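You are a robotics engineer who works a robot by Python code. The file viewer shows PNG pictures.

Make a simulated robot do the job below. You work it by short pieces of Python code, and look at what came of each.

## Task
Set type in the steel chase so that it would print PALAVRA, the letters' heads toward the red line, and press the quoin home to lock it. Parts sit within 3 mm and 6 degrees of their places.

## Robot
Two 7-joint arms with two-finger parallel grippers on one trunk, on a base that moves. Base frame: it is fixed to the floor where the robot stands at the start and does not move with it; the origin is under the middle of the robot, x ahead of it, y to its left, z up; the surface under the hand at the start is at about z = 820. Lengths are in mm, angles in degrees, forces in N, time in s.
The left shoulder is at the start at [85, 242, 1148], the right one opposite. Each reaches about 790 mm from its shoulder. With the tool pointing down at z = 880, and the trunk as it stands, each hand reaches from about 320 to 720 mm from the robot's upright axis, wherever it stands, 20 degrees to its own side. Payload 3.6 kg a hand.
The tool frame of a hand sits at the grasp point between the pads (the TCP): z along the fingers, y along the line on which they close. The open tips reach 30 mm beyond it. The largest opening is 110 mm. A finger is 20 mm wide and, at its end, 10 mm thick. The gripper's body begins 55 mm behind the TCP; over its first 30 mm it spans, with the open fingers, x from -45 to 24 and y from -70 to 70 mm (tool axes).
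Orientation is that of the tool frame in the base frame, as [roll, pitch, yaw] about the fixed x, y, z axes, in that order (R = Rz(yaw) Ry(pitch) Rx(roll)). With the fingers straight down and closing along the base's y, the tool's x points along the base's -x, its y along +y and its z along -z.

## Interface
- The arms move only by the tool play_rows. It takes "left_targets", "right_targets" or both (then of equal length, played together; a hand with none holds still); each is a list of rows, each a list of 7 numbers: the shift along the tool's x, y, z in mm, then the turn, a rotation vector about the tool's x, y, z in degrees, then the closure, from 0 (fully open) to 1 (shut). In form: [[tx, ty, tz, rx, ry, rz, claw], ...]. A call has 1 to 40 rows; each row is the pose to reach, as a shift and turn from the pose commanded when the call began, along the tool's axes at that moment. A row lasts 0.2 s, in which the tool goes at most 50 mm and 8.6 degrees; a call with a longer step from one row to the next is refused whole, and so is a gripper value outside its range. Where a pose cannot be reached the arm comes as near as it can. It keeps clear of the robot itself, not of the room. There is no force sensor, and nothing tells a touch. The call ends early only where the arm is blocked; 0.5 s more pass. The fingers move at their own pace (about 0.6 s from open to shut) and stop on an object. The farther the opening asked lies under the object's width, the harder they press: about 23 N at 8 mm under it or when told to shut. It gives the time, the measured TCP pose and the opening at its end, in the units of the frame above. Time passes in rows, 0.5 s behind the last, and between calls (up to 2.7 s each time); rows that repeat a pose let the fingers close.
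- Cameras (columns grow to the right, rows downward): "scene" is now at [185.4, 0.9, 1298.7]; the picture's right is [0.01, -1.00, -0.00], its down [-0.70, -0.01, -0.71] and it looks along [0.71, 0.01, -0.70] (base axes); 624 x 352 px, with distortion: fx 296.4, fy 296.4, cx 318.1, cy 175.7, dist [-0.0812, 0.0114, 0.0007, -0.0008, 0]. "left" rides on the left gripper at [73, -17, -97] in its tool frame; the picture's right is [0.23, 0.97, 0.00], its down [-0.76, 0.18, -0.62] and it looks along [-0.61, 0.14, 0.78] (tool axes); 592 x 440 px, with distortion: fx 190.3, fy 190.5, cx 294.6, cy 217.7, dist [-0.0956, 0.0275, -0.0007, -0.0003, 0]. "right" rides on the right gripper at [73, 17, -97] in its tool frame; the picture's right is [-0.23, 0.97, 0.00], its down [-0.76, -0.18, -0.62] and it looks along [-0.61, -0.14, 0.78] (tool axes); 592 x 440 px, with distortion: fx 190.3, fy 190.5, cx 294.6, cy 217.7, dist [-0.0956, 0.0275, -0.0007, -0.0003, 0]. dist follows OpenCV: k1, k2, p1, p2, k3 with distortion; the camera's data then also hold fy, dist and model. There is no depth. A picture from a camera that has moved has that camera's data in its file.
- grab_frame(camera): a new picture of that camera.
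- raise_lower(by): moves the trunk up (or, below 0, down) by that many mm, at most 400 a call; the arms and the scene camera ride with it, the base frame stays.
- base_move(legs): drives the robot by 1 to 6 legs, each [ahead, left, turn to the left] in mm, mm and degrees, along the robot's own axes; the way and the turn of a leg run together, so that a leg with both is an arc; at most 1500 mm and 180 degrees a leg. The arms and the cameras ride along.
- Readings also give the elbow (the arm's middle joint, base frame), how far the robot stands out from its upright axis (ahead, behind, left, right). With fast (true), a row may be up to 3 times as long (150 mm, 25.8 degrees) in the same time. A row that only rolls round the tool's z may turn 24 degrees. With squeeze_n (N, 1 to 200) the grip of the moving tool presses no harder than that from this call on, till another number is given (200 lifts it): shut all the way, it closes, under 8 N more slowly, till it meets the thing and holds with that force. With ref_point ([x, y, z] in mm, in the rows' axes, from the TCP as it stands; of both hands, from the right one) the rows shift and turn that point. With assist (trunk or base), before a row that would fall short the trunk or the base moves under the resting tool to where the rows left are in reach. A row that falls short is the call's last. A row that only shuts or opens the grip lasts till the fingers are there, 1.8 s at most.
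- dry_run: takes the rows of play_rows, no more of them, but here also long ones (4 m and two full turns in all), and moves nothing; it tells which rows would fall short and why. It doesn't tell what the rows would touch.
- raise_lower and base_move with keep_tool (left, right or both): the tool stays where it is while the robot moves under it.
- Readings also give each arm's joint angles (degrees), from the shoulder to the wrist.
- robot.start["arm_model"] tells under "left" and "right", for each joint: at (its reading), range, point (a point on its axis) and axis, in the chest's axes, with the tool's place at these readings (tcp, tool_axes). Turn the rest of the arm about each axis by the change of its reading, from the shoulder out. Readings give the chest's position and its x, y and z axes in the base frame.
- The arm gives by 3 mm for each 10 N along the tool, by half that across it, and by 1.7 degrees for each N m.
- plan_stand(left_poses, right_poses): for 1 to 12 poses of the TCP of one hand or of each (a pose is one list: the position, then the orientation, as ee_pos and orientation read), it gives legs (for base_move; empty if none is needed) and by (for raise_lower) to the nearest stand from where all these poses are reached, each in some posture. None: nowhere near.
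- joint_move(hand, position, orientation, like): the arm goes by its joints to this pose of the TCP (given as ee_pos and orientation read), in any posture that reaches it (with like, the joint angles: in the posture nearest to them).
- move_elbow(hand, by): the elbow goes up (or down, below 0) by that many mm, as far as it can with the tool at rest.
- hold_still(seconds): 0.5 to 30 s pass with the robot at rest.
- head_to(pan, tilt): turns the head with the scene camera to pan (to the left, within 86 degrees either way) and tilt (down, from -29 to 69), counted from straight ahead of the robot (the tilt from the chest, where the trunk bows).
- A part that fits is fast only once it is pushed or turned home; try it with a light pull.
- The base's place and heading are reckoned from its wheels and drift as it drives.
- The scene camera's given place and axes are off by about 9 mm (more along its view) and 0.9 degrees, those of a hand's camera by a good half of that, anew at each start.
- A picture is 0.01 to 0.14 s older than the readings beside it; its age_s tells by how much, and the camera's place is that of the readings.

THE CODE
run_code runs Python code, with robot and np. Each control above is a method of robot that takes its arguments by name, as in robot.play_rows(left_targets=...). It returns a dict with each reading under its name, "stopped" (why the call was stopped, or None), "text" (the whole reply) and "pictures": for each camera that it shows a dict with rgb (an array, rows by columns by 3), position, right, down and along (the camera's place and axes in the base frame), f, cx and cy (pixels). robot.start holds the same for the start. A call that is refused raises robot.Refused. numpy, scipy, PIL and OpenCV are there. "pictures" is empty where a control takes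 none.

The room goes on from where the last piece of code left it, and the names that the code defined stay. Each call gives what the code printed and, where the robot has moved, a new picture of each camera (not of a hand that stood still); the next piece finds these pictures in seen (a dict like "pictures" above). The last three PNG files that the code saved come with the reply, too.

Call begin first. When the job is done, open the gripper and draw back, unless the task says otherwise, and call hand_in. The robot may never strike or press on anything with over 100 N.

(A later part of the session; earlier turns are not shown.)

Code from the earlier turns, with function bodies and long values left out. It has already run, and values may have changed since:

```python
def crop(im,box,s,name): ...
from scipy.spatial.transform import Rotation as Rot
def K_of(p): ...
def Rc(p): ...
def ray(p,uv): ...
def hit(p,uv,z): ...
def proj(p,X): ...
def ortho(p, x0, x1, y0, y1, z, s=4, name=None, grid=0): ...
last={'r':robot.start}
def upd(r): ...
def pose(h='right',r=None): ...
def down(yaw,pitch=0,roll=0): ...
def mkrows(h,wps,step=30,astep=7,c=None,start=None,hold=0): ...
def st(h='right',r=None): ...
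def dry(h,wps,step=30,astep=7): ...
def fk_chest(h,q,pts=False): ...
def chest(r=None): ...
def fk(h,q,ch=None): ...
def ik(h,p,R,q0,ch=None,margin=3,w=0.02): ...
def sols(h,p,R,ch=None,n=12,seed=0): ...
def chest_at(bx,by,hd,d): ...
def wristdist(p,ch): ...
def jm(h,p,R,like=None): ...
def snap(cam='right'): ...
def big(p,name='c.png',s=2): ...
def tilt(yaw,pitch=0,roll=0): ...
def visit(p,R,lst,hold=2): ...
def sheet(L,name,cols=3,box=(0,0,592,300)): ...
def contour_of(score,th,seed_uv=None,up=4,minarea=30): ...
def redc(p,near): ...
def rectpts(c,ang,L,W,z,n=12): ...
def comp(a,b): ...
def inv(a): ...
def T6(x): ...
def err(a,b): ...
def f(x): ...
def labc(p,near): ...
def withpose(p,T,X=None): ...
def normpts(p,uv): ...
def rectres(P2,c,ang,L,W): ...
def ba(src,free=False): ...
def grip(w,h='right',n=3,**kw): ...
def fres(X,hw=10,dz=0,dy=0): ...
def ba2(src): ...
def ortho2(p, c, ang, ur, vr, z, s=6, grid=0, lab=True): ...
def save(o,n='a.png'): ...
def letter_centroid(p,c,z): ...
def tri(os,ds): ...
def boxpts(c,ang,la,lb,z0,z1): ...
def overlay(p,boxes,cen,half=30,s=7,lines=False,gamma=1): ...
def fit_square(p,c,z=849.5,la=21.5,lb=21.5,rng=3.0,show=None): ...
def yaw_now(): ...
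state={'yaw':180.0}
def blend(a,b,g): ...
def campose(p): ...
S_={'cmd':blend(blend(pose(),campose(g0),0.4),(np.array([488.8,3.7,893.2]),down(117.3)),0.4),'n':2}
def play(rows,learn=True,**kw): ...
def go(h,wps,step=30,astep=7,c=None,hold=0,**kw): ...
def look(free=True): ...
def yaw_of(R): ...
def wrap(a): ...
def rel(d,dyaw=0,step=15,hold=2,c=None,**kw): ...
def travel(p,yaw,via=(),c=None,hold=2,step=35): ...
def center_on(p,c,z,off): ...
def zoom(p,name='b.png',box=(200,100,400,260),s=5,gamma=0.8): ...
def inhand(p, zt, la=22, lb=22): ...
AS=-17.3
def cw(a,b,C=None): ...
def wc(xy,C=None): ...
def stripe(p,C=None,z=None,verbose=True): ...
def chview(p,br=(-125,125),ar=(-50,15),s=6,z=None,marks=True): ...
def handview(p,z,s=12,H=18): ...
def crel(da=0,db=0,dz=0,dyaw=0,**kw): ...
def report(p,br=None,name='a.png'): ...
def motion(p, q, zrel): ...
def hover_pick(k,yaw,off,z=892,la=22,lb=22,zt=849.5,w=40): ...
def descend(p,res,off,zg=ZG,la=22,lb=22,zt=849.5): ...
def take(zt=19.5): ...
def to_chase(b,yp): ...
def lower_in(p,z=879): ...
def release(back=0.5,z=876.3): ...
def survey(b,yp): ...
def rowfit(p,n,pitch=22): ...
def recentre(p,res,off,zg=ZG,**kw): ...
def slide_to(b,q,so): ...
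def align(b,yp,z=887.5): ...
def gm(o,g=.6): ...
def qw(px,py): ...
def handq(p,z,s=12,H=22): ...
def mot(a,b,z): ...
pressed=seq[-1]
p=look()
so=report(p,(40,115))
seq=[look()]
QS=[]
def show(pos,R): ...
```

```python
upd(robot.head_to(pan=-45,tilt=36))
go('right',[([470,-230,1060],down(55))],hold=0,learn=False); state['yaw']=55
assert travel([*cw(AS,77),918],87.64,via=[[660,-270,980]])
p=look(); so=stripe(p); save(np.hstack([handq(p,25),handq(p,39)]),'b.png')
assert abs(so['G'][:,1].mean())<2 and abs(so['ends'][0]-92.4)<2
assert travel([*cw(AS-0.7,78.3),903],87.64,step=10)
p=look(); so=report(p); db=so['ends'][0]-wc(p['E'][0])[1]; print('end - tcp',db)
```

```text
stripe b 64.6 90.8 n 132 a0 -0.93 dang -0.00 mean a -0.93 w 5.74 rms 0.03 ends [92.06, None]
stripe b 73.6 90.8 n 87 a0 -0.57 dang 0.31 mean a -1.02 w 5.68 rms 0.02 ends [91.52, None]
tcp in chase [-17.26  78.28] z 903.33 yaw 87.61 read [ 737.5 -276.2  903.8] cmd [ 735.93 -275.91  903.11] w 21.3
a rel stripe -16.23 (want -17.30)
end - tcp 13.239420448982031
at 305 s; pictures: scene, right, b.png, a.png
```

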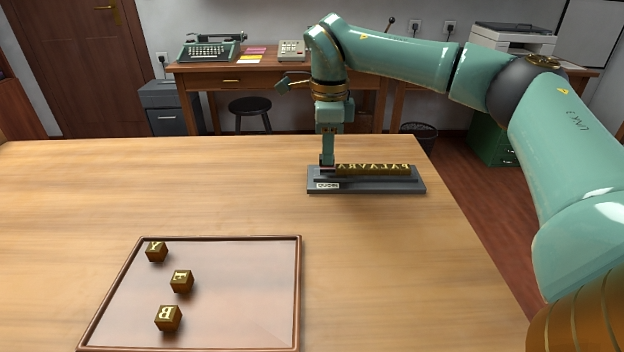

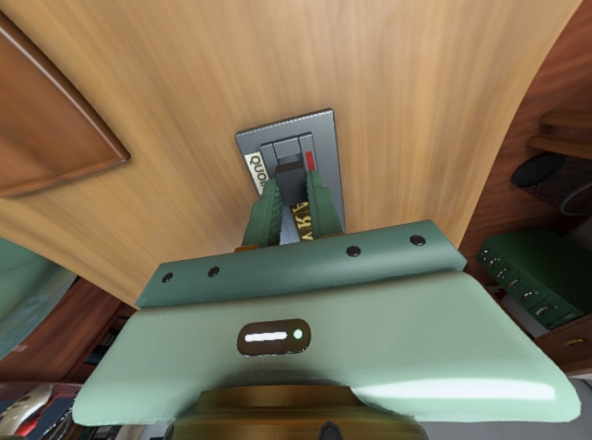

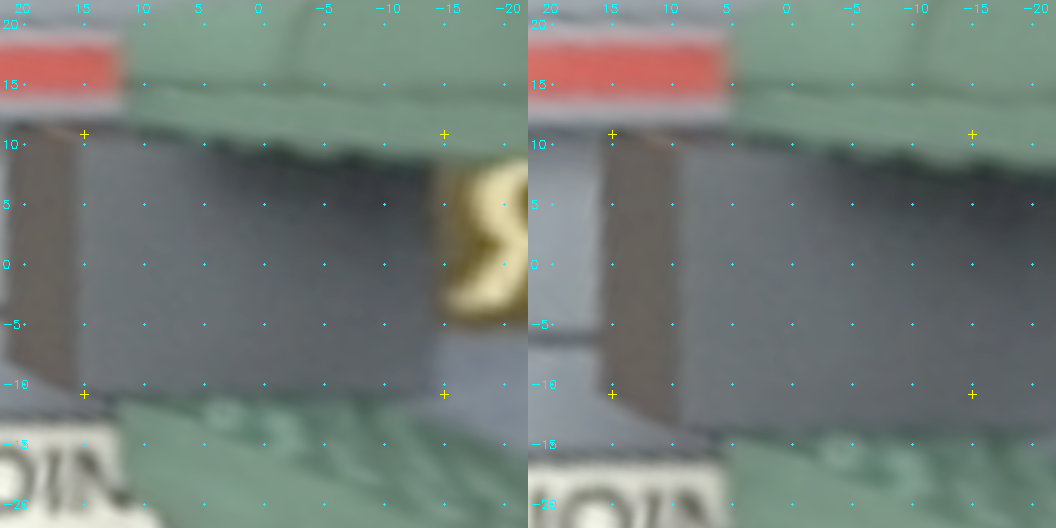

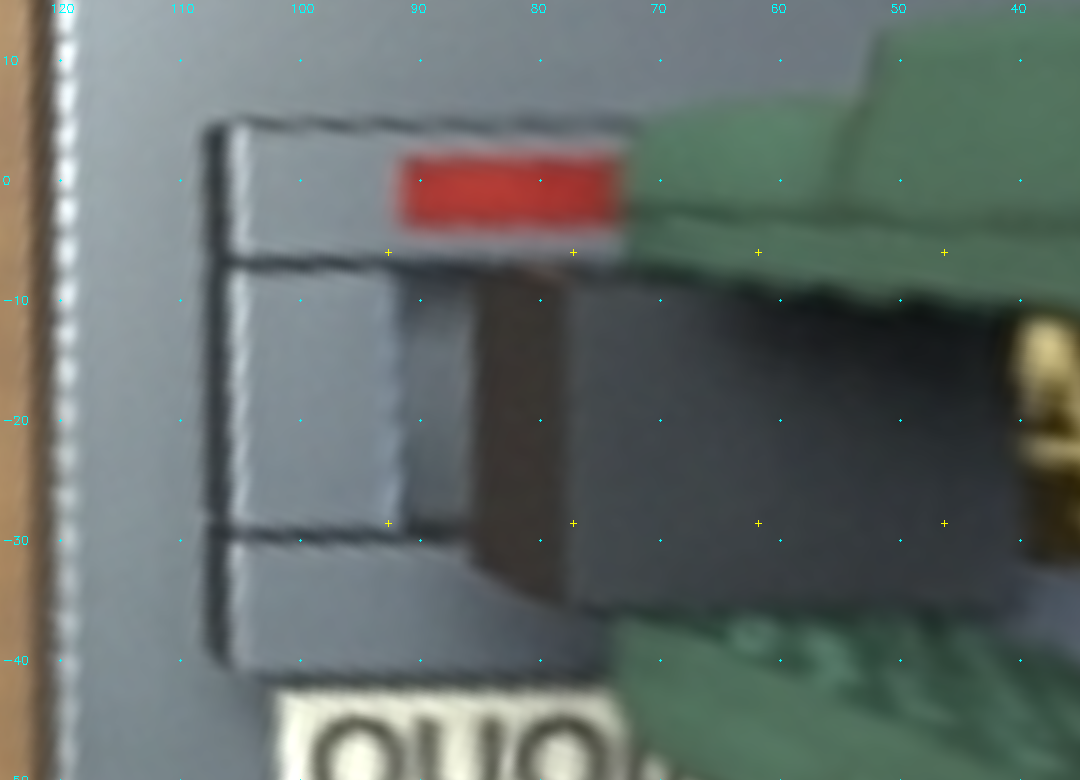

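```python
crel(AS-so['a'],db-15.2,0,learn=False)
crel(0,0,888.5-S_['cmd'][0][2],step=3,learn=False)
for i in range(6):
    p=look(); so=report(p,(40,115)); db=so['ends'][0]-wc(p['E'][0])[1]; print('end - tcp',db)
    if 15.75<db<16.45 and abs(so['a']-AS)<0.3: break
    crel(0.75*(AS-so['a']),0.75*(db-16.1),0,learn=False)
else: raise Exception('not aligned')
def fine(steps,base=None,z0=None):
    L=[base or look()]; zc=S_['cmd'][0][2]; tot=0; ref=L[0]; reft=0
    for dz in steps:
        crel(0,0,dz,step=2,hold=1,learn=False); L.append(look())
        m=mot(ref,L[-1],S_['cmd'][0][2]-836); tot=reft+m[0][2]
        print('cmd %.1f asked %.2f real %.2f lag %.2f  xy'%(S_['cmd'][0][2],S_['cmd'][0][2]-zc,tot,tot-(S_['cmd'][0][2]-zc)),m[0][:2],'read z',last['r']['right_ee_pos'][2],'w',last['r']['right_width'])
        if abs(m[0][2])>2.5: ref=L[-1]; reft=tot
    return L
L1=fine([-1.5,-1.5,-1,-1]+[-0.5]*20)
save(np.hstack([handq(x,25,8) for x in L1[::6]]),'b.png')
```

```text
stripe b 80.2 90.8 n 54 a0 1.05 dang 0.84 mean a -0.20 w 5.54 rms 0.04 ends [91.88, None]
tcp in chase [-19.43  76.6 ] z 887.98 yaw 87.63 read [ 733.4 -277.1  886.8] cmd [ 734.79 -277.82  888.5 ] w 21.3
a rel stripe -19.23 (want -17.30)
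end - tcp 15.280804240816963
stripe b 78.0 90.8 n 65 a0 -1.65 dang -0.53 mean a -0.87 w 5.56 rms 0.04 ends [91.45, None]
tcp in chase [-17.64  75.97] z 888.86 yaw 87.62 read [ 734.7 -277.7  889.7] cmd [ 736.21 -278.5   888.5 ] w 21.3
a rel stripe -16.77 (want -17.30)
end - tcp 15.481124304475614
stripe b 77.8 90.8 n 66 a0 -0.65 dang 0.35 mean a -1.17 w 5.59 rms 0.04 ends [91.48, None]
tcp in chase [-18.53  75.51] z 888.45 yaw 87.60 read [ 733.7 -278.4  888.2] cmd [ 735.8  -278.95  888.5 ] w 21.3
a rel stripe -17.36 (want -17.30)
end - tcp 15.975205823304933
cmd 887.0 asked -1.50 real -1.02 lag 0.48  xy [ 0.27 -0.68] read z 886.2 w 21.3
cmd 885.5 asked -3.00 real -1.87 lag 1.13  xy [ 0.14 -0.42] read z 885.0 w 21.3
cmd 884.5 asked -4.00 real -2.86 lag 1.14  xy [0.52 0.1 ] read z 884.5 w 21.3
cmd 883.5 asked -5.00 real -3.90 lag 1.10  xy [ 0.27 -0.63] read z 884.0 w 21.3
cmd 883.0 asked -5.50 real -4.64 lag 0.86  xy [-0.18  0.17] read z 883.3 w 21.3
cmd 882.5 asked -6.00 real -4.59 lag 1.41  xy [-0.24  0.08] read z 883.3 w 21.3
cmd 882.0 asked -6.50 real -5.51 lag 0.99  xy [-0.61 -0.07] read z 882.0 w 21.3
cmd 881.5 asked -7.00 real -6.64 lag 0.36  xy [ 0.3 -0.4] read z 880.6 w 21.3
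cmd 881.0 asked -7.50 real -7.57 lag -0.07  xy [0.43 0.14] read z 878.6 w 21.3
cmd 880.5 asked -8.00 real -7.43 lag 0.57  xy [ 0.09 -0.35] read z 878.6 w 21.3
cmd 880.0 asked -8.50 real -7.38 lag 1.12  xy [-0.04 -0.45] read z 879.8 w 21.3
cmd 879.5 asked -9.00 real -8.50 lag 0.50  xy [0.23 0.07] read z 879.4 w 21.3
cmd 879.0 asked -9.50 real -9.32 lag 0.18  xy [ 0.14 -0.05] read z 878.4 w 21.3
cmd 878.5 asked -10.00 real -9.49 lag 0.51  xy [0.17 0.01] read z 878.3 w 21.3
cmd 878.0 asked -10.50 real -9.50 lag 1.00  xy [0.17 0.02] read z 878.3 w 21.3
cmd 877.5 asked -11.00 real -10.20 lag 0.80  xy [0.13 0.02] read z 877.8 w 21.3
cmd 877.0 asked -11.50 real -10.83 lag 0.67  xy [0.12 0.09] read z 876.4 w 21.3
cmd 876.5 asked -12.00 real -10.90 lag 1.10  xy [0.12 0.08] read z 876.2 w 21.3
cmd 876.0 asked -12.50 real -10.89 lag 1.61  xy [0.11 0.04] read z 876.2 w 21.3
cmd 875.5 asked -13.00 real -10.86 lag 2.14  xy [0.09 0.05] read z 876.2 w 21.3
cmd 875.0 asked -13.50 real -10.51 lag 2.99  xy [-0.01 -0.27] read z 876.4 w 21.3
cmd 874.5 asked -14.00 real -10.50 lag 3.50  xy [-0.   -0.29] read z 876.4 w 21.3
cmd 874.0 asked -14.50 real -10.48 lag 4.02  xy [ 0.  -0.3] read z 876.4 w 21.3
cmd 873.5 asked -15.00 real -10.49 lag 4.51  xy [ 0.   -0.29] read z 876.4 w 21.3
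at 321 s; pictures: scene, right, a.png, b.png
```

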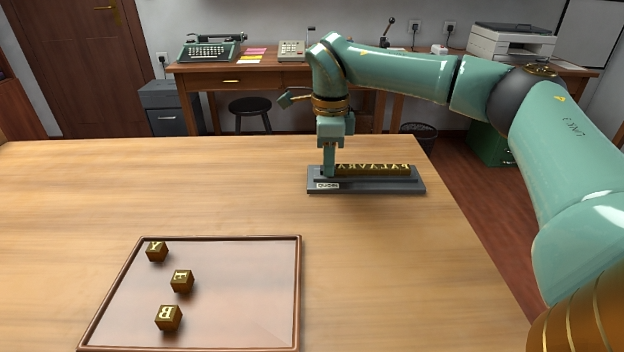

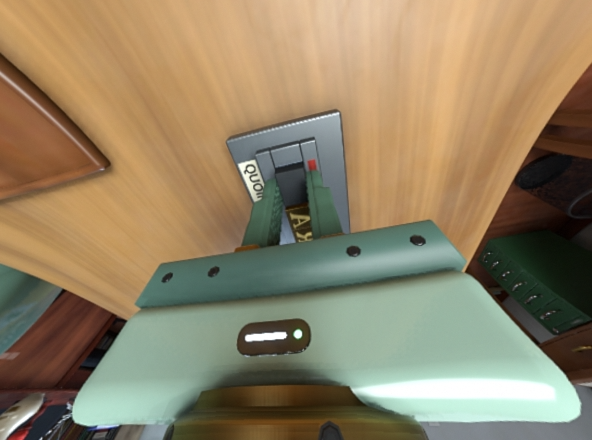

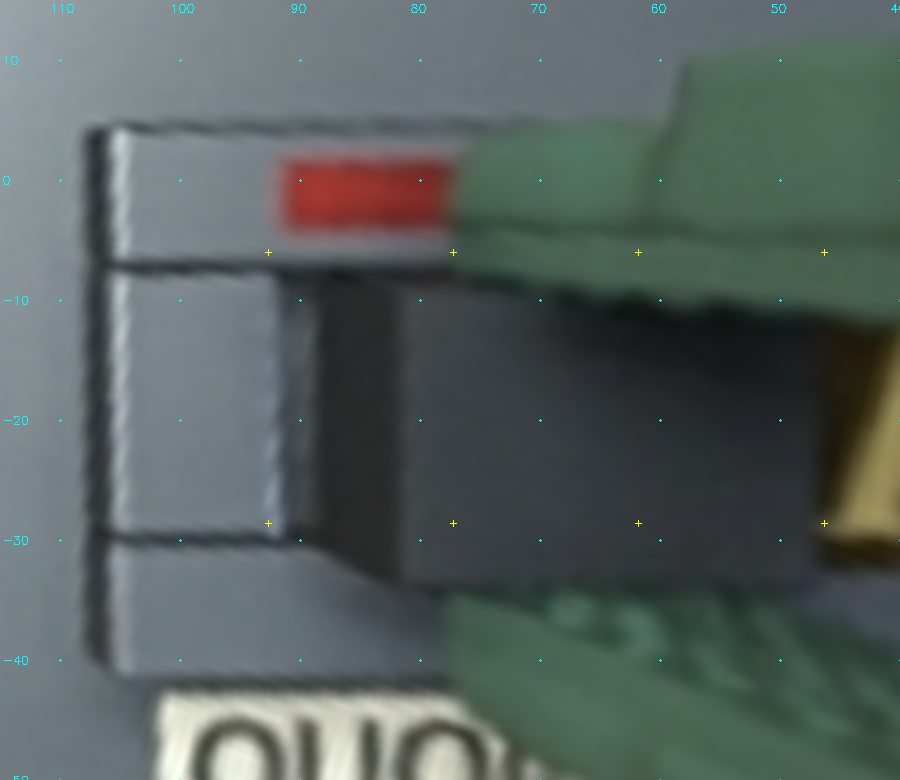

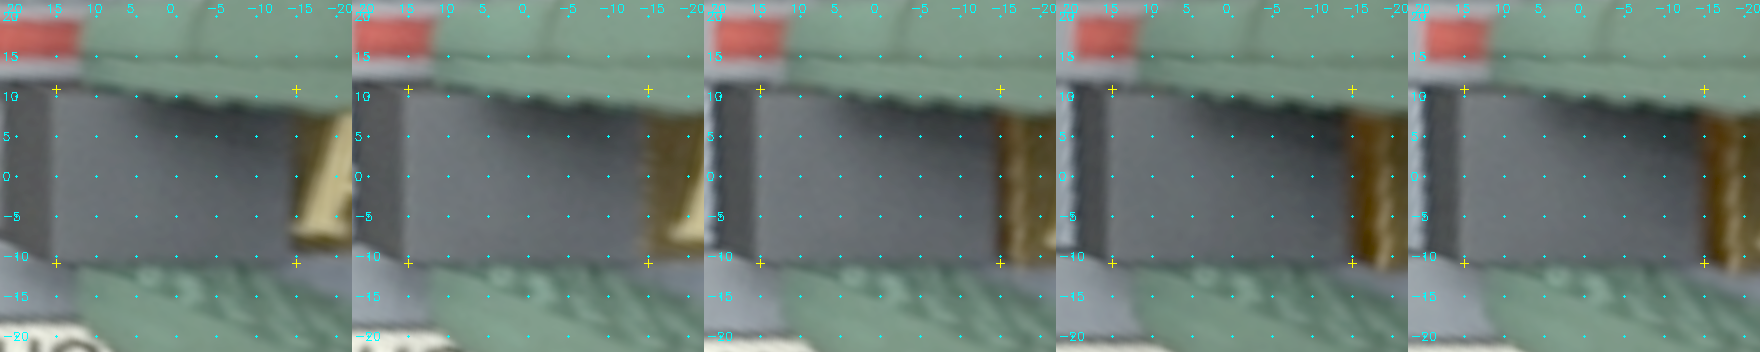

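```python
import io,contextlib
_play=play
def play(rows,learn=True,**kw):
    b=io.StringIO()
    with contextlib.redirect_stdout(b): r=_play(rows,learn,**kw)
    t=b.getvalue()
    if t and not t.startswith('deviation'): print(t)
    return r
L2=fine([-1.5,-1.5,-1.5]); upd(robot.hold_still(seconds=1.5))
L3=fine([3,3,1]+[0.5]*10)
save(np.hstack([handq(x,25,8) for x in (L2[0],L2[-1],L3[3],L3[8],L3[-1])]),'b.png')
```

```text
cmd 872.0 asked -1.50 real -0.00 lag 1.50  xy [-0.01 -0.01] read z 876.4 w 21.3
cmd 870.5 asked -3.00 real 0.00 lag 3.00  xy [ 0.01 -0.04] read z 876.4 w 21.3
cmd 869.0 asked -4.50 real -0.02 lag 4.48  xy [ 0.03 -0.09] read z 876.3 w 21.3
cmd 872.0 asked 3.00 real -0.04 lag -3.04  xy [-0.    0.02] read z 876.3 w 21.3
cmd 875.0 asked 6.00 real -0.08 lag -6.08  xy [-0.01  0.02] read z 876.3 w 21.3
cmd 876.0 asked 7.00 real -0.09 lag -7.09  xy [-0.02  0.02] read z 876.3 w 21.3
cmd 876.5 asked 7.50 real -0.11 lag -7.61  xy [-0.02  0.03] read z 876.3 w 21.3
cmd 877.0 asked 8.00 real -0.13 lag -8.13  xy [-0.02  0.02] read z 876.3 w 21.3
cmd 877.5 asked 8.50 real -0.12 lag -8.62  xy [-0.02  0.02] read z 876.3 w 21.3
cmd 878.0 asked 9.00 real -0.14 lag -9.14  xy [-0.03  0.02] read z 876.3 w 21.3
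cmd 878.5 asked 9.50 real -0.19 lag -9.69  xy [-0.06  0.03] read z 876.3 w 21.3
cmd 879.0 asked 10.00 real -0.16 lag -10.16  xy [-0.05  0.03] read z 876.3 w 21.3
cmd 879.5 asked 10.50 real -0.14 lag -10.64  xy [-0.04  0.04] read z 876.3 w 21.3
cmd 880.0 asked 11.00 real -0.09 lag -11.09  xy [-0.03  0.06] read z 876.3 w 21.3
cmd 880.5 asked 11.50 real -0.03 lag -11.53  xy [-0.    0.08] read z 876.3 w 21.3
cmd 881.0 asked 12.00 real -0.02 lag -12.02  xy [0.   0.09] read z 876.3 w 21.3
at 331 s; pictures: scene, b.png
```

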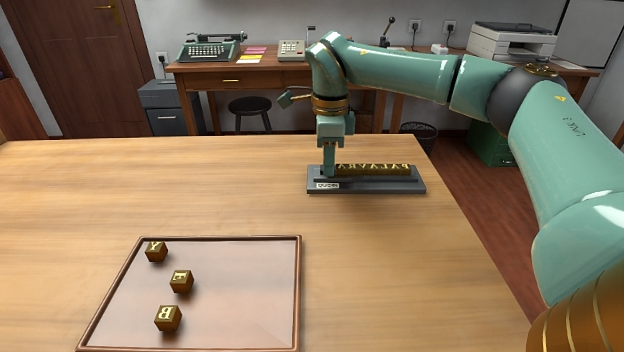

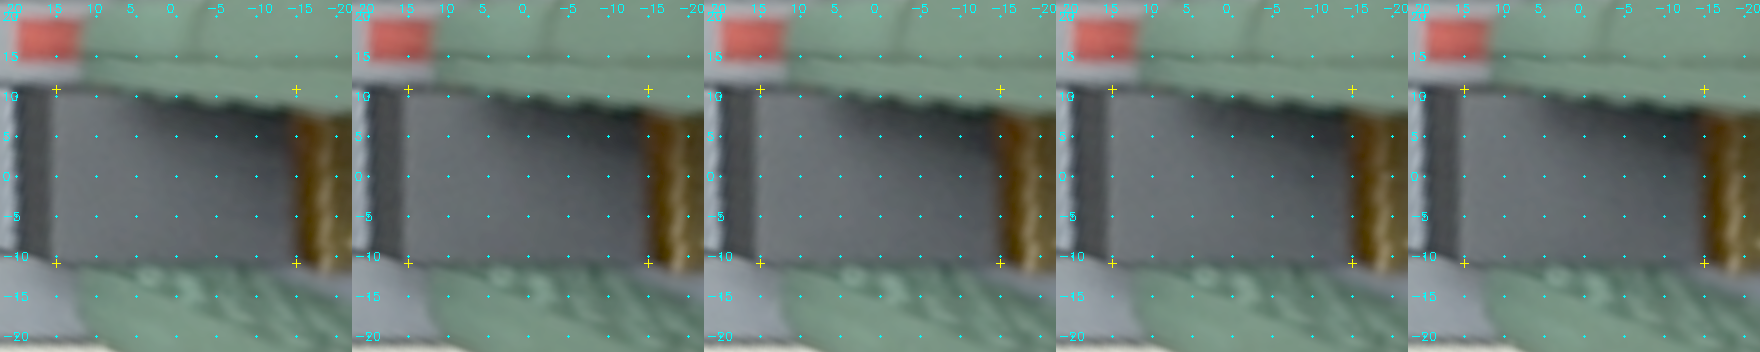

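```python
crel(0,0,876.4-S_['cmd'][0][2],step=2,learn=False)
now=look(); print('vs first seat',mot(seq[0],now,41),mot(seq[1],now,41))
save(np.hstack([handq(x,25,14) for x in (seq[0],now)]),'b.png')
grip(34); x=look(); print('hand moved on release',mot(now,x,41))
crel(0,0,15,learn=False); p=look(); so=report(p,(40,115))
```

```text
vs first seat (array([-0.14, -0.12,  0.  ]), 0.9940546799383926) (array([-0.35,  0.13,  0.09]), 0.9885091861692124)
hand moved on release (array([ 0.64,  0.53, -0.62]), 0.9678051671865897)
stripe b 78.0 90.8 n 65 a0 -1.22 dang -0.23 mean a -0.88 w 5.63 rms 0.06 ends [91.91, None]
tcp in chase [-17.5   76.85] z 891.09 yaw 87.60 read [ 736.1 -275.9  890.5] cmd [ 735.8  -278.95  891.4 ] w 34.4
a rel stripe -16.62 (want -17.30)
at 334 s; pictures: scene, right, b.png, a.png
```

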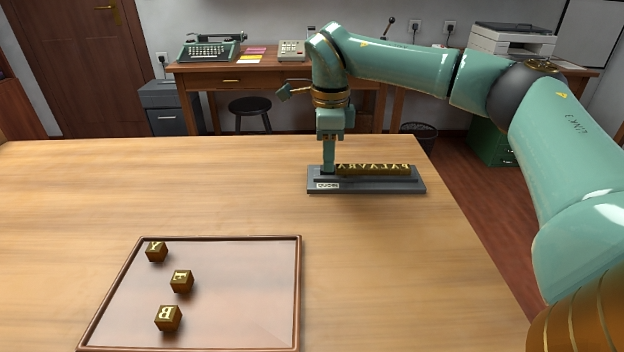

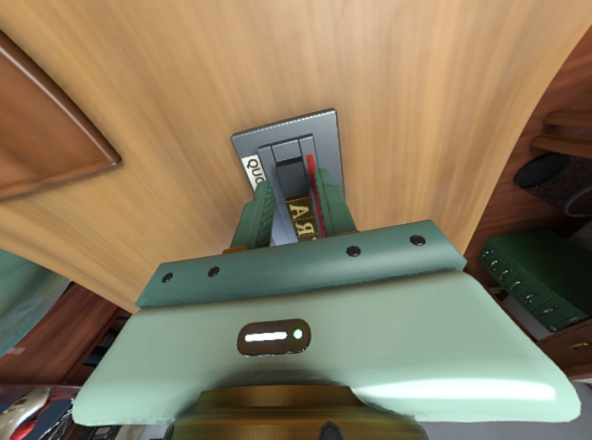

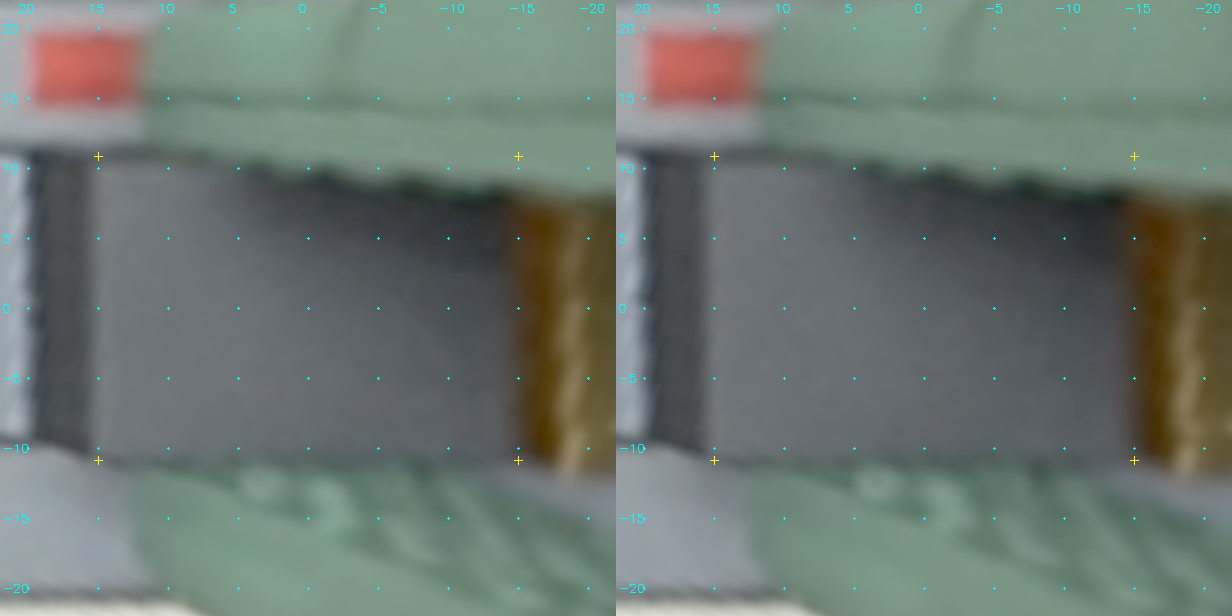

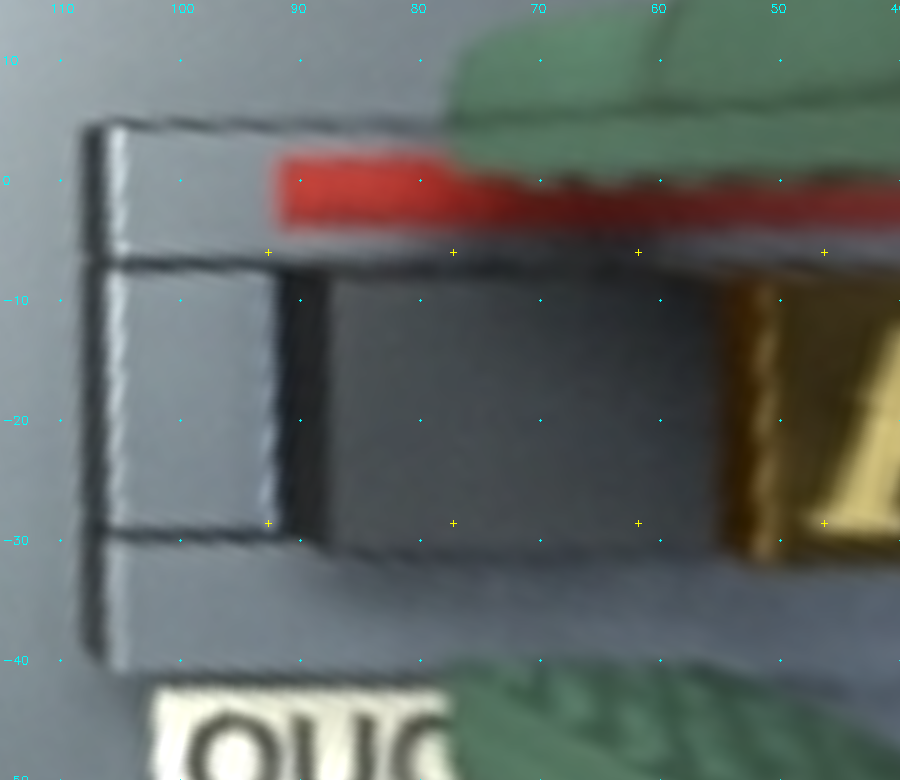

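```python
db=so['ends'][0]-wc(p['E'][0])[1]; print(db)
crel(0.75*(AS-so['a']),0.5*(db-15.6),876.5-S_['cmd'][0][2],step=3,learn=False); print(S_['e'])
x0=look()
grip(0,n=7,squeeze_n=8); grip(0,n=3,squeeze_n=200); print('width',last['r']['right_width'])
print('hand moved on grip',mot(x0,look(),41))
L4=fine([0.8,0.8,0.8,0.6,0.5])
save(np.hstack([handq(x,25,8) for x in (L4[0],L4[2],L4[-1])]),'b.png')
```

```text
15.055023729558172
[-0.48  1.7  -0.2  -0.   -0.1  -0.03]
width 21.3
hand moved on grip (array([-0.31, -0.68,  0.25]), 0.9838497329528856)
cmd 877.3 asked 0.80 real -0.01 lag -0.81  xy [-0.    0.01] read z 876.7 w 21.3
cmd 878.1 asked 1.60 real 0.54 lag -1.06  xy [-0.01 -0.06] read z 877.3 w 21.3
cmd 878.9 asked 2.40 real 1.13 lag -1.27  xy [ 0.01 -0.07] read z 878.8 w 21.3
cmd 879.5 asked 3.00 real 1.71 lag -1.29  xy [ 0.02 -0.01] read z 878.4 w 21.3
cmd 880.0 asked 3.50 real 2.37 lag -1.13  xy [0.04 0.07] read z 879.3 w 21.3
at 341 s; pictures: scene, right, b.png
```

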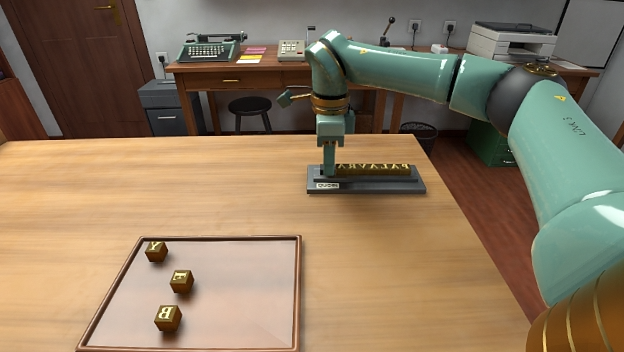

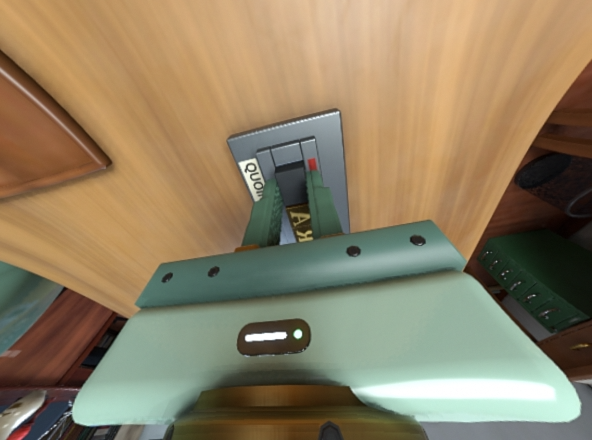

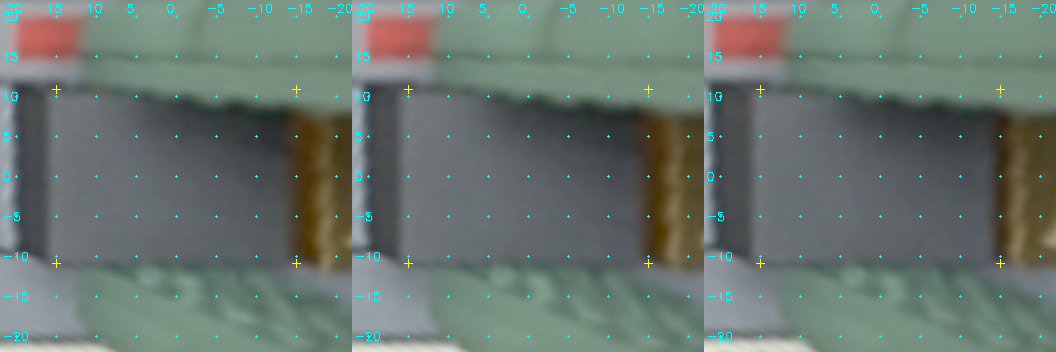

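```python
def fine(steps,base=None,wait=0):
    L=[base or look()]; zc=S_['cmd'][0][2]; tot=0; ref=L[0]; reft=0
    for dz in steps:
        crel(0,0,dz,step=2,hold=1,learn=False)
        if wait: upd(robot.hold_still(seconds=wait))
        L.append(look())
        m=mot(ref,L[-1],41); tot=reft+m[0][2]; r=last['r']
        print('t %.1f cmd %.1f asked %.2f real %.2f  xy'%(r['time'],S_['cmd'][0][2],S_['cmd'][0][2]-zc,tot),m[0][:2],'read',r['right_ee_pos'],r['right_orientation'],'w',r['right_width'],'chest',r['chest position'])
        if abs(m[0][2])>2.5: ref=L[-1]; reft=tot
    return L
L5=fine([-2,-1.5,-2.5,-2.5,-2.5]); 
print('back'); L6=fine([7.4],wait=3)
print('pull'); L7=fine([1,1,1],wait=1)
```

```text
t 341.3 cmd 878.0 asked -2.00 real -0.19  xy [-0.01  0.03] read [734.6, -278.6, 879.1] [179.7, 0.3, 87.7] w 21.3 chest [97.3, -243.2, 1041.3]
t 341.8 cmd 876.5 asked -3.50 real -1.93  xy [-0.09  0.03] read [734.6, -278.9, 877.4] [179.8, 0.3, 87.7] w 21.3 chest [97.6, -242.8, 1041.2]
t 342.5 cmd 874.0 asked -6.00 real -2.30  xy [-0.01 -0.09] read [734.5, -278.9, 876.9] [179.8, 0.0, 87.7] w 21.3 chest [97.0, -243.0, 1041.4]
t 343.2 cmd 871.5 asked -8.50 real -2.33  xy [-0.02 -0.09] read [735.6, -278.4, 876.0] [179.7, 0.0, 87.7] w 21.3 chest [96.7, -243.1, 1041.4]
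t 343.9 cmd 869.0 asked -11.00 real -2.47  xy [-0.04 -0.2 ] read [735.5, -278.4, 876.0] [179.4, 0.0, 87.7] w 21.3 chest [96.2, -242.1, 1042.4]
back
t 348.0 cmd 876.4 asked 7.40 real 0.01  xy [0.06 0.09] read [735.7, -278.3, 876.0] [179.8, 0.0, 87.7] w 21.3 chest [95.8, -242.7, 1042.1]
pull
t 349.5 cmd 877.4 asked 1.00 real 0.52  xy [-0.01 -0.04] read [734.5, -279.2, 876.8] [179.9, 0.1, 87.7] w 21.3 chest [96.1, -242.7, 1042.1]
t 351.0 cmd 878.4 asked 2.00 real 0.61  xy [-0.01 -0.03] read [734.5, -279.2, 876.9] [179.9, 0.1, 87.7] w 21.3 chest [96.1, -242.7, 1042.1]
t 352.5 cmd 879.4 asked 3.00 real 2.18  xy [-0.01  0.08] read [734.8, -278.3, 878.9] [179.9, 0.2, 87.8] w 21.3 chest [96.1, -242.7, 1042.1]
at 353 s; pictures: scene
```

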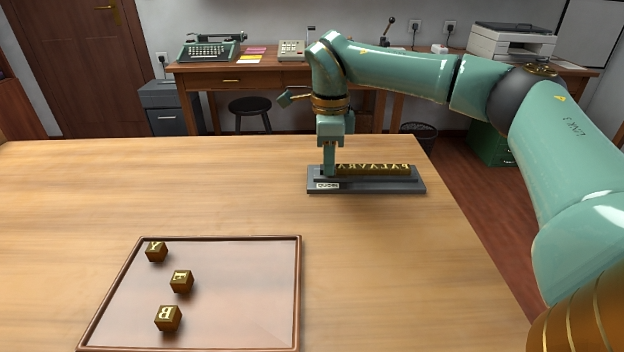

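```python
L5=fine([-3,-3,-3,-3]); L5b=fine([0.0],wait=3)
print('back'); L6=fine([9],wait=1)
print('pull'); L7=fine([1,1,1],wait=0.5)
save(np.hstack([handq(x,25,8) for x in (L5[0],L5[-1],L6[-1],L7[-1])]),'b.png')
```

```text
t 353.3 cmd 876.4 asked -3.00 real -2.13  xy [-0.15 -0.04] read [733.8, -278.0, 876.4] [179.9, 0.1, 87.7] w 21.3 chest [96.0, -242.5, 1042.1]
t 354.0 cmd 873.4 asked -6.00 real -2.15  xy [-0.13 -0.12] read [733.8, -278.0, 876.3] [180.0, 0.1, 87.7] w 21.3 chest [96.0, -242.9, 1042.7]
t 354.7 cmd 870.4 asked -9.00 real -2.11  xy [-0.08 -0.17] read [733.7, -278.1, 876.3] [179.9, 0.0, 87.7] w 21.3 chest [95.6, -242.8, 1042.8]
t 355.4 cmd 867.4 asked -12.00 real -2.14  xy [-0.03 -0.2 ] read [733.7, -278.0, 876.2] [179.7, 0.0, 87.6] w 21.3 chest [94.6, -242.7, 1042.5]
t 358.9 cmd 867.4 asked 0.00 real -0.02  xy [0.09 0.06] read [733.7, -278.0, 876.2] [179.6, -0.1, 87.7] w 21.3 chest [94.8, -242.6, 1042.3]
back
t 361.2 cmd 876.4 asked 9.00 real -0.09  xy [-0.05  0.05] read [733.7, -277.8, 876.3] [179.8, 0.2, 87.6] w 21.3 chest [95.8, -242.3, 1041.8]
pull
t 362.2 cmd 877.4 asked 1.00 real 0.62  xy [ 0.01 -0.03] read [733.8, -277.8, 876.9] [179.9, 0.3, 87.6] w 21.3 chest [96.0, -242.3, 1041.8]
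t 363.2 cmd 878.4 asked 2.00 real 1.29  xy [ 0.02 -0.01] read [735.4, -278.7, 876.7] [179.9, 0.3, 87.6] w 21.3 chest [96.0, -242.3, 1041.8]
t 364.3 cmd 879.4 asked 3.00 real 2.68  xy [-0.1  -0.04] read [735.6, -278.7, 878.9] [179.9, 0.2, 87.6] w 21.3 chest [96.0, -242.1, 1041.8]
at 364 s; pictures: scene, b.png
```

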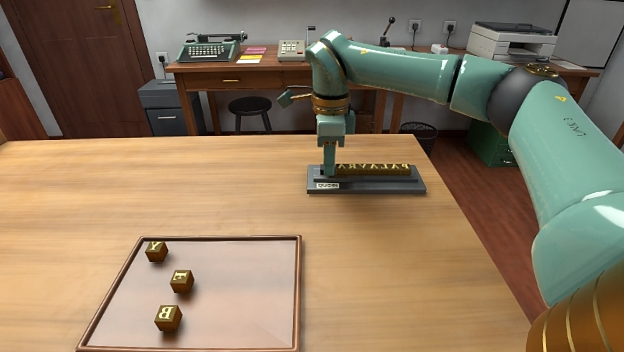

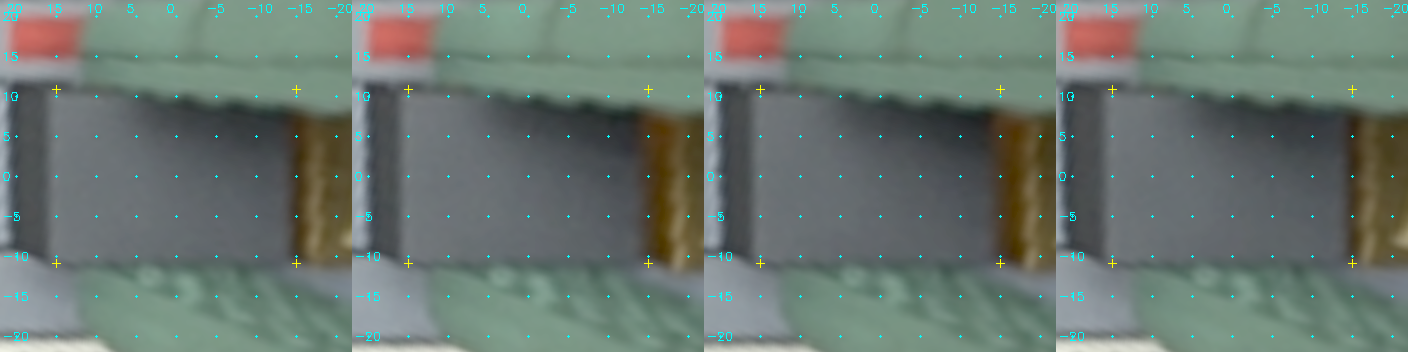

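```python
crel(0,0,905-S_['cmd'][0][2],step=4,learn=False)
p=look(); so=report(p,(40,115)); save(np.hstack([handq(p,25),handq(p,39)]),'b.png')
crel(0,0.3,888.5-S_['cmd'][0][2],step=3,learn=False)
for i in range(6):
    p=look(); so=report(p,(40,115)); db=so['ends'][0]-wc(p['E'][0])[1]; print('end - tcp',db)
    if 16.0<db<16.8 and abs(so['a']-AS)<0.3: break
    crel(0.75*(AS-so['a']),0.75*(db-16.4),0,learn=False)
else: raise Exception('not aligned')
L1=fine([-2.5,-2.5,-2.5,-2,-1.5]+[-0.75]*8)
```

```text
stripe b 70.2 90.8 n 104 a0 0.65 dang 0.81 mean a -0.49 w 5.71 rms 0.04 ends [91.13, None]
tcp in chase [-18.07  75.8 ] z 904.74 yaw 87.62 read [ 735.5 -277.8  904.6] cmd [ 735.28 -279.2   905.  ] w 21.3
a rel stripe -17.57 (want -17.30)
stripe b 77.6 90.8 n 67 a0 0.49 dang 0.95 mean a -0.91 w 5.58 rms 0.07 ends [91.65, None]
tcp in chase [-18.95  75.36] z 888.35 yaw 87.61 read [ 733.4 -279.3  888.5] cmd [ 735.29 -278.9   888.5 ] w 21.3
a rel stripe -18.03 (want -17.30)
end - tcp 16.284162818387998
stripe b 78.2 90.8 n 64 a0 -0.23 dang 0.34 mean a -0.74 w 5.59 rms 0.04 ends [91.87, None]
tcp in chase [-18.26  75.96] z 888.32 yaw 87.61 read [ 734.5 -277.6  888.2] cmd [ 735.83 -279.01  888.5 ] w 21.3
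a rel stripe -17.52 (want -17.30)
end - tcp 15.911356317530107
stripe b 78.0 90.8 n 65 a0 -0.36 dang 0.22 mean a -0.67 w 5.56 rms 0.03 ends [91.69, None]
tcp in chase [-18.24  75.79] z 888.28 yaw 87.61 read [ 734.4 -277.6  888.1] cmd [ 735.98 -279.38  888.5 ] w 21.3
a rel stripe -17.56 (want -17.30)
end - tcp 15.902978064596425
stripe b 77.8 90.8 n 66 a0 -0.27 dang 0.20 mean a -0.57 w 5.56 rms 0.04 ends [91.53, None]
tcp in chase [-18.13  75.62] z 888.32 yaw 87.61 read [ 734.4 -277.6  888.2] cmd [ 736.16 -279.76  888.5 ] w 21.3
a rel stripe -17.56 (want -17.30)
end - tcp 15.902307987963368
stripe b 76.8 90.8 n 71 a0 -1.08 dang -0.29 mean a -0.65 w 5.59 rms 0.04 ends [91.84, None]
tcp in chase [-17.29  74.63] z 888.48 yaw 87.63 read [ 736.1 -279.5  888.9] cmd [ 736.34 -280.14  888.5 ] w 21.3
a rel stripe -16.64 (want -17.30)
end - tcp 17.210414592738914
stripe b 77.6 90.8 n 67 a0 -0.43 dang -0.02 mean a -0.39 w 5.57 rms 0.04 ends [91.31, None]
tcp in chase [-17.52  75.53] z 888.55 yaw 87.61 read [ 736.1 -277.6  889.3] cmd [ 735.87 -279.51  888.5 ] w 21.3
a rel stripe -17.13 (want -17.30)
end - tcp 15.782226204924882
Traceback (most recent call last):
  File "code80", line 9, in <module>
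    else: raise Exception('not aligned')
          ^^^^^^^^^^^^^^^^^^^^^^^^^^^^^^
Exception: not aligned
at 372 s; pictures: scene, right, b.png, a.png
```

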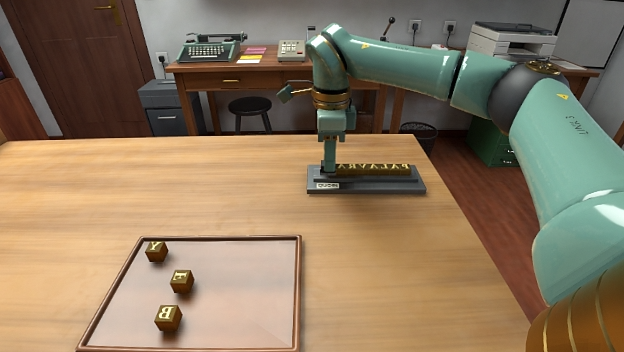

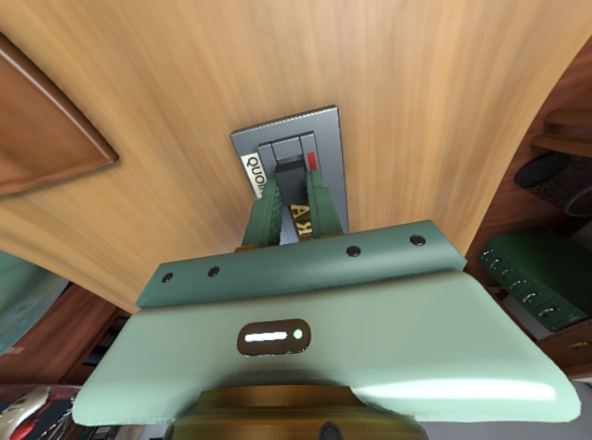

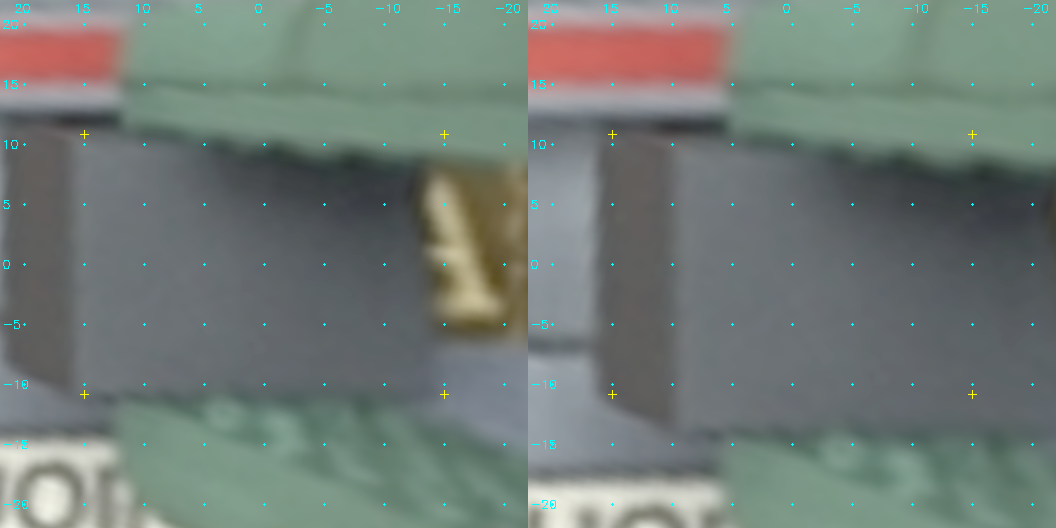

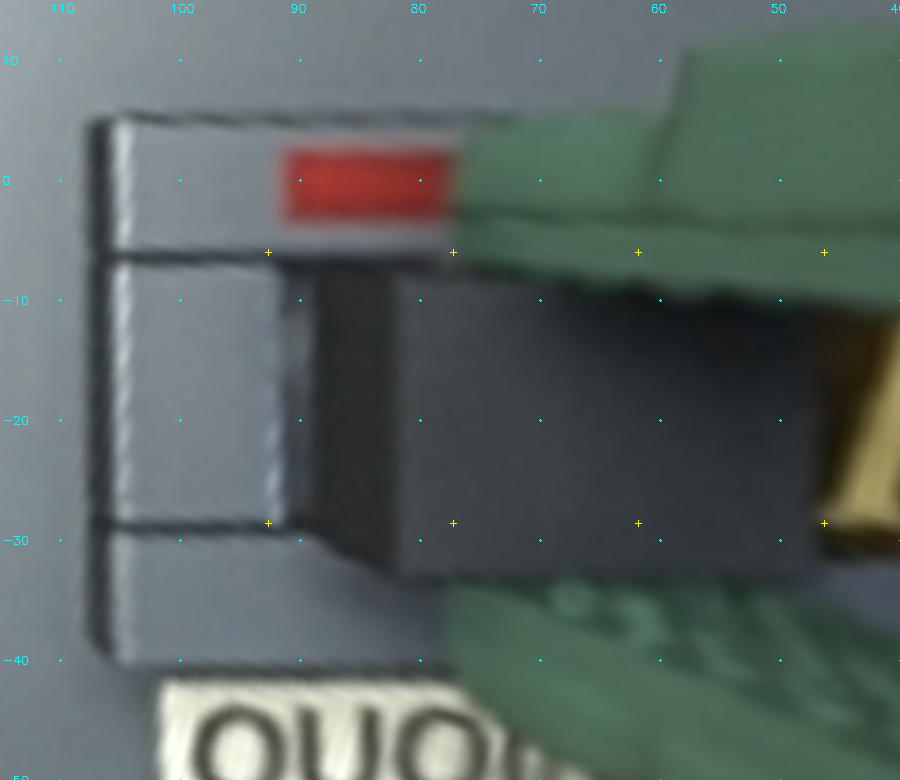

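```python
L1=fine([-2.5,-2.5,-2.5,-2,-1.5]+[-0.75]*10)
print('back'); L6=fine([3.2,3.2])
print('pull'); L7=fine([1,1,1])
print('neutral'); L8=fine([-3])
```

```text
t 373.2 cmd 886.0 asked -2.50 real -2.16  xy [ 0.3  -0.47] read [735.3, -278.4, 886.0] [180.0, 0.1, 87.6] w 21.3 chest [95.7, -242.2, 1041.8]
Traceback (most recent call last):
  File "code81", line 2, in <module>
    L1=fine([-2.5,-2.5,-2.5,-2,-1.5]+[-0.75]*10)
  File "code78", line 9, in fine
    m=mot(ref,L[-1],41); tot=reft+m[0][2]; r=last['r']
                                  ~^^^
TypeError: 'NoneType' object is not subscriptable
at 374 s; pictures: scene, right
```

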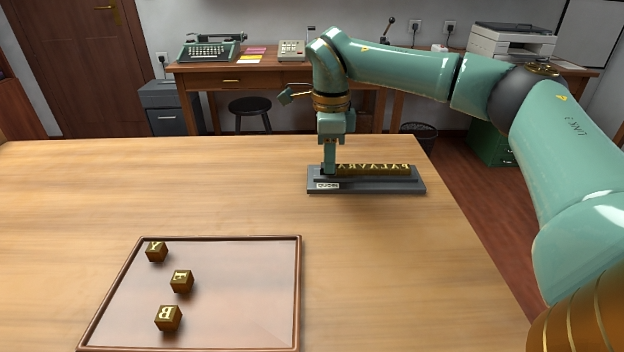

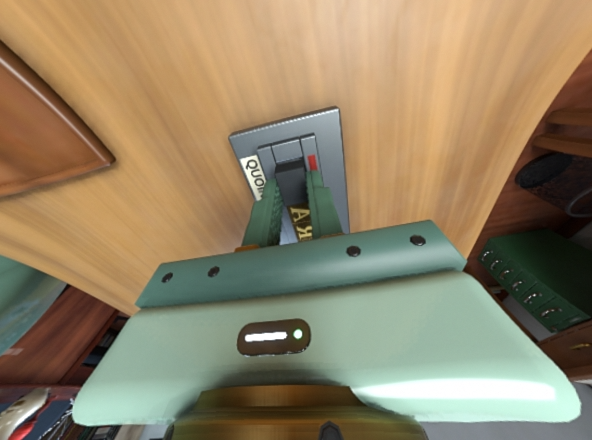

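```python
def fine(steps,base=None,wait=0):
    L=[base or look()]; zc=S_['cmd'][0][2]; tot=np.zeros(3); ref=L[0]; reft=np.zeros(3)
    for dz in steps:
        crel(0,0,dz,step=2,hold=1,learn=False)
        if wait: upd(robot.hold_still(seconds=wait))
        L.append(look())
        m=mot(ref,L[-1],41); r=last['r']
        tot=reft+(m[0] if m else np.nan)
        print('t %.1f cmd %.1f asked %.2f real %.2f  xy'%(r['time'],S_['cmd'][0][2],S_['cmd'][0][2]-zc,tot[2]),tot[:2],'read',r['right_ee_pos'],r['right_orientation'],'w',r['right_width'])
        if not m or abs(m[0][2])>0.8: ref=L[-1]; reft=np.nan_to_num(tot)
    return L
print(S_['cmd'][0])
L1=fine([-2,-2,-2]+[-0.75]*10)
print('back'); L6=fine([3.2,3.2])
print('pull'); L7=fine([1,1,1])
print('neutral'); L8=fine([-3])
```

```text
[ 735.73 -279.97  883.5 ]
t 374.6 cmd 881.5 asked -2.00 real -1.96  xy [ 0.3  -0.38] read [735.6, -277.4, 881.9] [180.0, 0.1, 87.6] w 21.3
t 375.4 cmd 879.5 asked -4.00 real -3.91  xy [ 0.18 -0.35] read [735.2, -279.2, 879.7] [179.9, 0.1, 87.7] w 21.3
t 376.0 cmd 877.5 asked -6.00 real -5.34  xy [ 0.65 -0.28] read [735.0, -278.6, 877.6] [179.9, 0.2, 87.7] w 21.3
t 376.4 cmd 876.8 asked -6.75 real -5.37  xy [ 0.64 -0.3 ] read [735.0, -278.6, 877.5] [179.9, 0.2, 87.7] w 21.3
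t 376.9 cmd 876.0 asked -7.50 real -6.93  xy [ 0.02 -0.83] read [736.4, -278.7, 875.5] [-179.9, 0.0, 87.6] w 21.3
t 377.4 cmd 875.2 asked -8.25 real -7.06  xy [ 0.32 -0.42] read [736.0, -278.4, 875.5] [180.0, 0.0, 87.6] w 21.3
t 378.0 cmd 874.5 asked -9.00 real -6.88  xy [ 0.59 -0.76] read [736.2, -278.2, 875.7] [180.0, -0.1, 87.6] w 21.3
t 378.5 cmd 873.8 asked -9.75 real -6.88  xy [ 0.59 -0.76] read [736.2, -278.2, 875.7] [180.0, -0.1, 87.6] w 21.3
t 379.0 cmd 873.0 asked -10.50 real -6.88  xy [ 0.59 -0.76] read [736.2, -278.2, 875.6] [180.0, -0.1, 87.6] w 21.3
t 379.5 cmd 872.2 asked -11.25 real -6.88  xy [ 0.58 -0.76] read [736.2, -278.2, 875.6] [180.0, -0.1, 87.6] w 21.3
t 380.1 cmd 871.5 asked -12.00 real -6.92  xy [ 0.58 -0.78] read [736.2, -278.2, 875.6] [179.8, 0.0, 87.6] w 21.3
t 380.6 cmd 870.8 asked -12.75 real -6.90  xy [ 0.59 -0.76] read [736.2, -278.2, 875.6] [179.8, 0.0, 87.6] w 21.3
t 381.1 cmd 870.0 asked -13.50 real -6.95  xy [ 0.58 -0.84] read [736.0, -278.2, 875.6] [179.5, 0.0, 87.5] w 21.3
back
t 381.8 cmd 873.2 asked 3.20 real 0.04  xy [0.02 0.01] read [736.1, -278.2, 875.6] [179.6, 0.0, 87.6] w 21.3
t 382.6 cmd 876.4 asked 6.40 real 0.02  xy [0.01 0.02] read [736.2, -278.2, 875.6] [179.7, 0.0, 87.6] w 21.3
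pull
t 383.1 cmd 877.4 asked 1.00 real 0.00  xy [-0.    0.01] read [736.2, -278.2, 875.6] [179.9, 0.1, 87.7] w 21.3
t 383.6 cmd 878.4 asked 2.00 real -0.01  xy [-0.  0.] read [734.7, -279.9, 876.9] [179.9, 0.0, 87.6] w 21.3
t 384.1 cmd 879.4 asked 3.00 real -0.01  xy [0.   0.04] read [734.8, -279.9, 876.9] [-179.9, 0.2, 87.7] w 21.3
neutral
t 384.8 cmd 876.4 asked -3.00 real 0.04  xy [ 0.02 -0.01] read [734.8, -280.0, 876.9] [-179.9, 0.2, 87.7] w 21.3
at 385 s; pictures: scene, right
```

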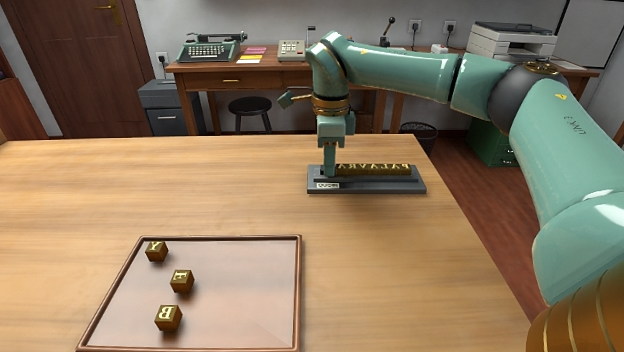

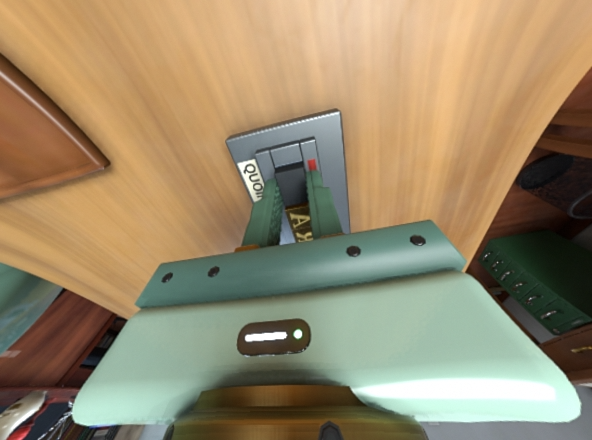

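```python
def edges(p,zrel=34.4):
    q=withpose(p,(np.zeros(3),down(0))); s=20
    o=ortho2(q,(0,0),-90,(-7,8),(4,34),-zrel,s).astype(np.float32).mean(2); pr=o.mean(0); B=34-np.arange(len(pr))/s
    i0=np.argmin(np.where((B<17)&(B>10),pr,1e9)); dark=pr[(abs(B-B[i0])<0.6)].mean()
    side=np.median(pr[(B<14.3)&(B>12.9)]); top=np.median(pr[(B<9.5)&(B>8)]); wall=np.median(pr[(B>19)&(B<21)])
    def cross(lo,hi,th):
        k=np.where((B<hi)&(B>lo))[0]; v=pr[k]-th; j=np.where(v[:-1]*v[1:]<=0)[0]
        j=j[len(j)//2]; return B[k[j]]-v[j]/(v[j]-v[j+1])/s
    eq=cross(9.5,13.2,(side+top)/2); ew=cross(14.2,18,(side+wall)/2)
    return eq,ew
def e2(n,p):
    try: eq,ew=edges(p); print(n,'quoin %.2f wall %.2f diff %.3f'%(eq,ew,ew-eq))
    except Exception as ex: print(n,'fail')
for n,p_ in(('try2 locked',L3[2]),('try2 locked pull',L3[-1]),('now(neutral)',now),('released',x),('pre-regrip',x0),('regripped',L4[0]),('free pressed',L5[-1]),('free neutral',L5b[-1])): e2(n,p_)
for i in range(4,len(L1)): e2('try3 %d'%i,L1[i])
e2('cur',L8[-1])
```

```text
try2 locked quoin 11.52 wall 16.47 diff 4.951
try2 locked pull quoin 11.52 wall 16.47 diff 4.950
now(neutral) quoin 11.52 wall 16.46 diff 4.940
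released quoin 10.53 wall 15.58 diff 5.054
pre-regrip quoin 11.16 wall 16.21 diff 5.047
regripped quoin 11.94 wall 16.60 diff 4.660
free pressed quoin 11.91 wall 16.56 diff 4.650
free neutral quoin 11.90 wall 16.46 diff 4.566
try3 4 quoin 11.91 wall 17.32 diff 5.408
try3 5 quoin 11.91 wall 17.29 diff 5.379
try3 6 quoin 11.91 wall 16.99 diff 5.080
try3 7 quoin 11.87 wall 16.80 diff 4.933
try3 8 quoin 11.87 wall 16.80 diff 4.933
try3 9 quoin 11.87 wall 16.81 diff 4.939
try3 10 quoin 11.85 wall 16.81 diff 4.956
try3 11 quoin 11.88 wall 16.78 diff 4.904
try3 12 quoin 11.87 wall 16.80 diff 4.930
try3 13 quoin 11.84 wall 16.79 diff 4.951
cur quoin 11.86 wall 16.79 diff 4.928
at 385 s; pictures: none, as the robot has not moved
```

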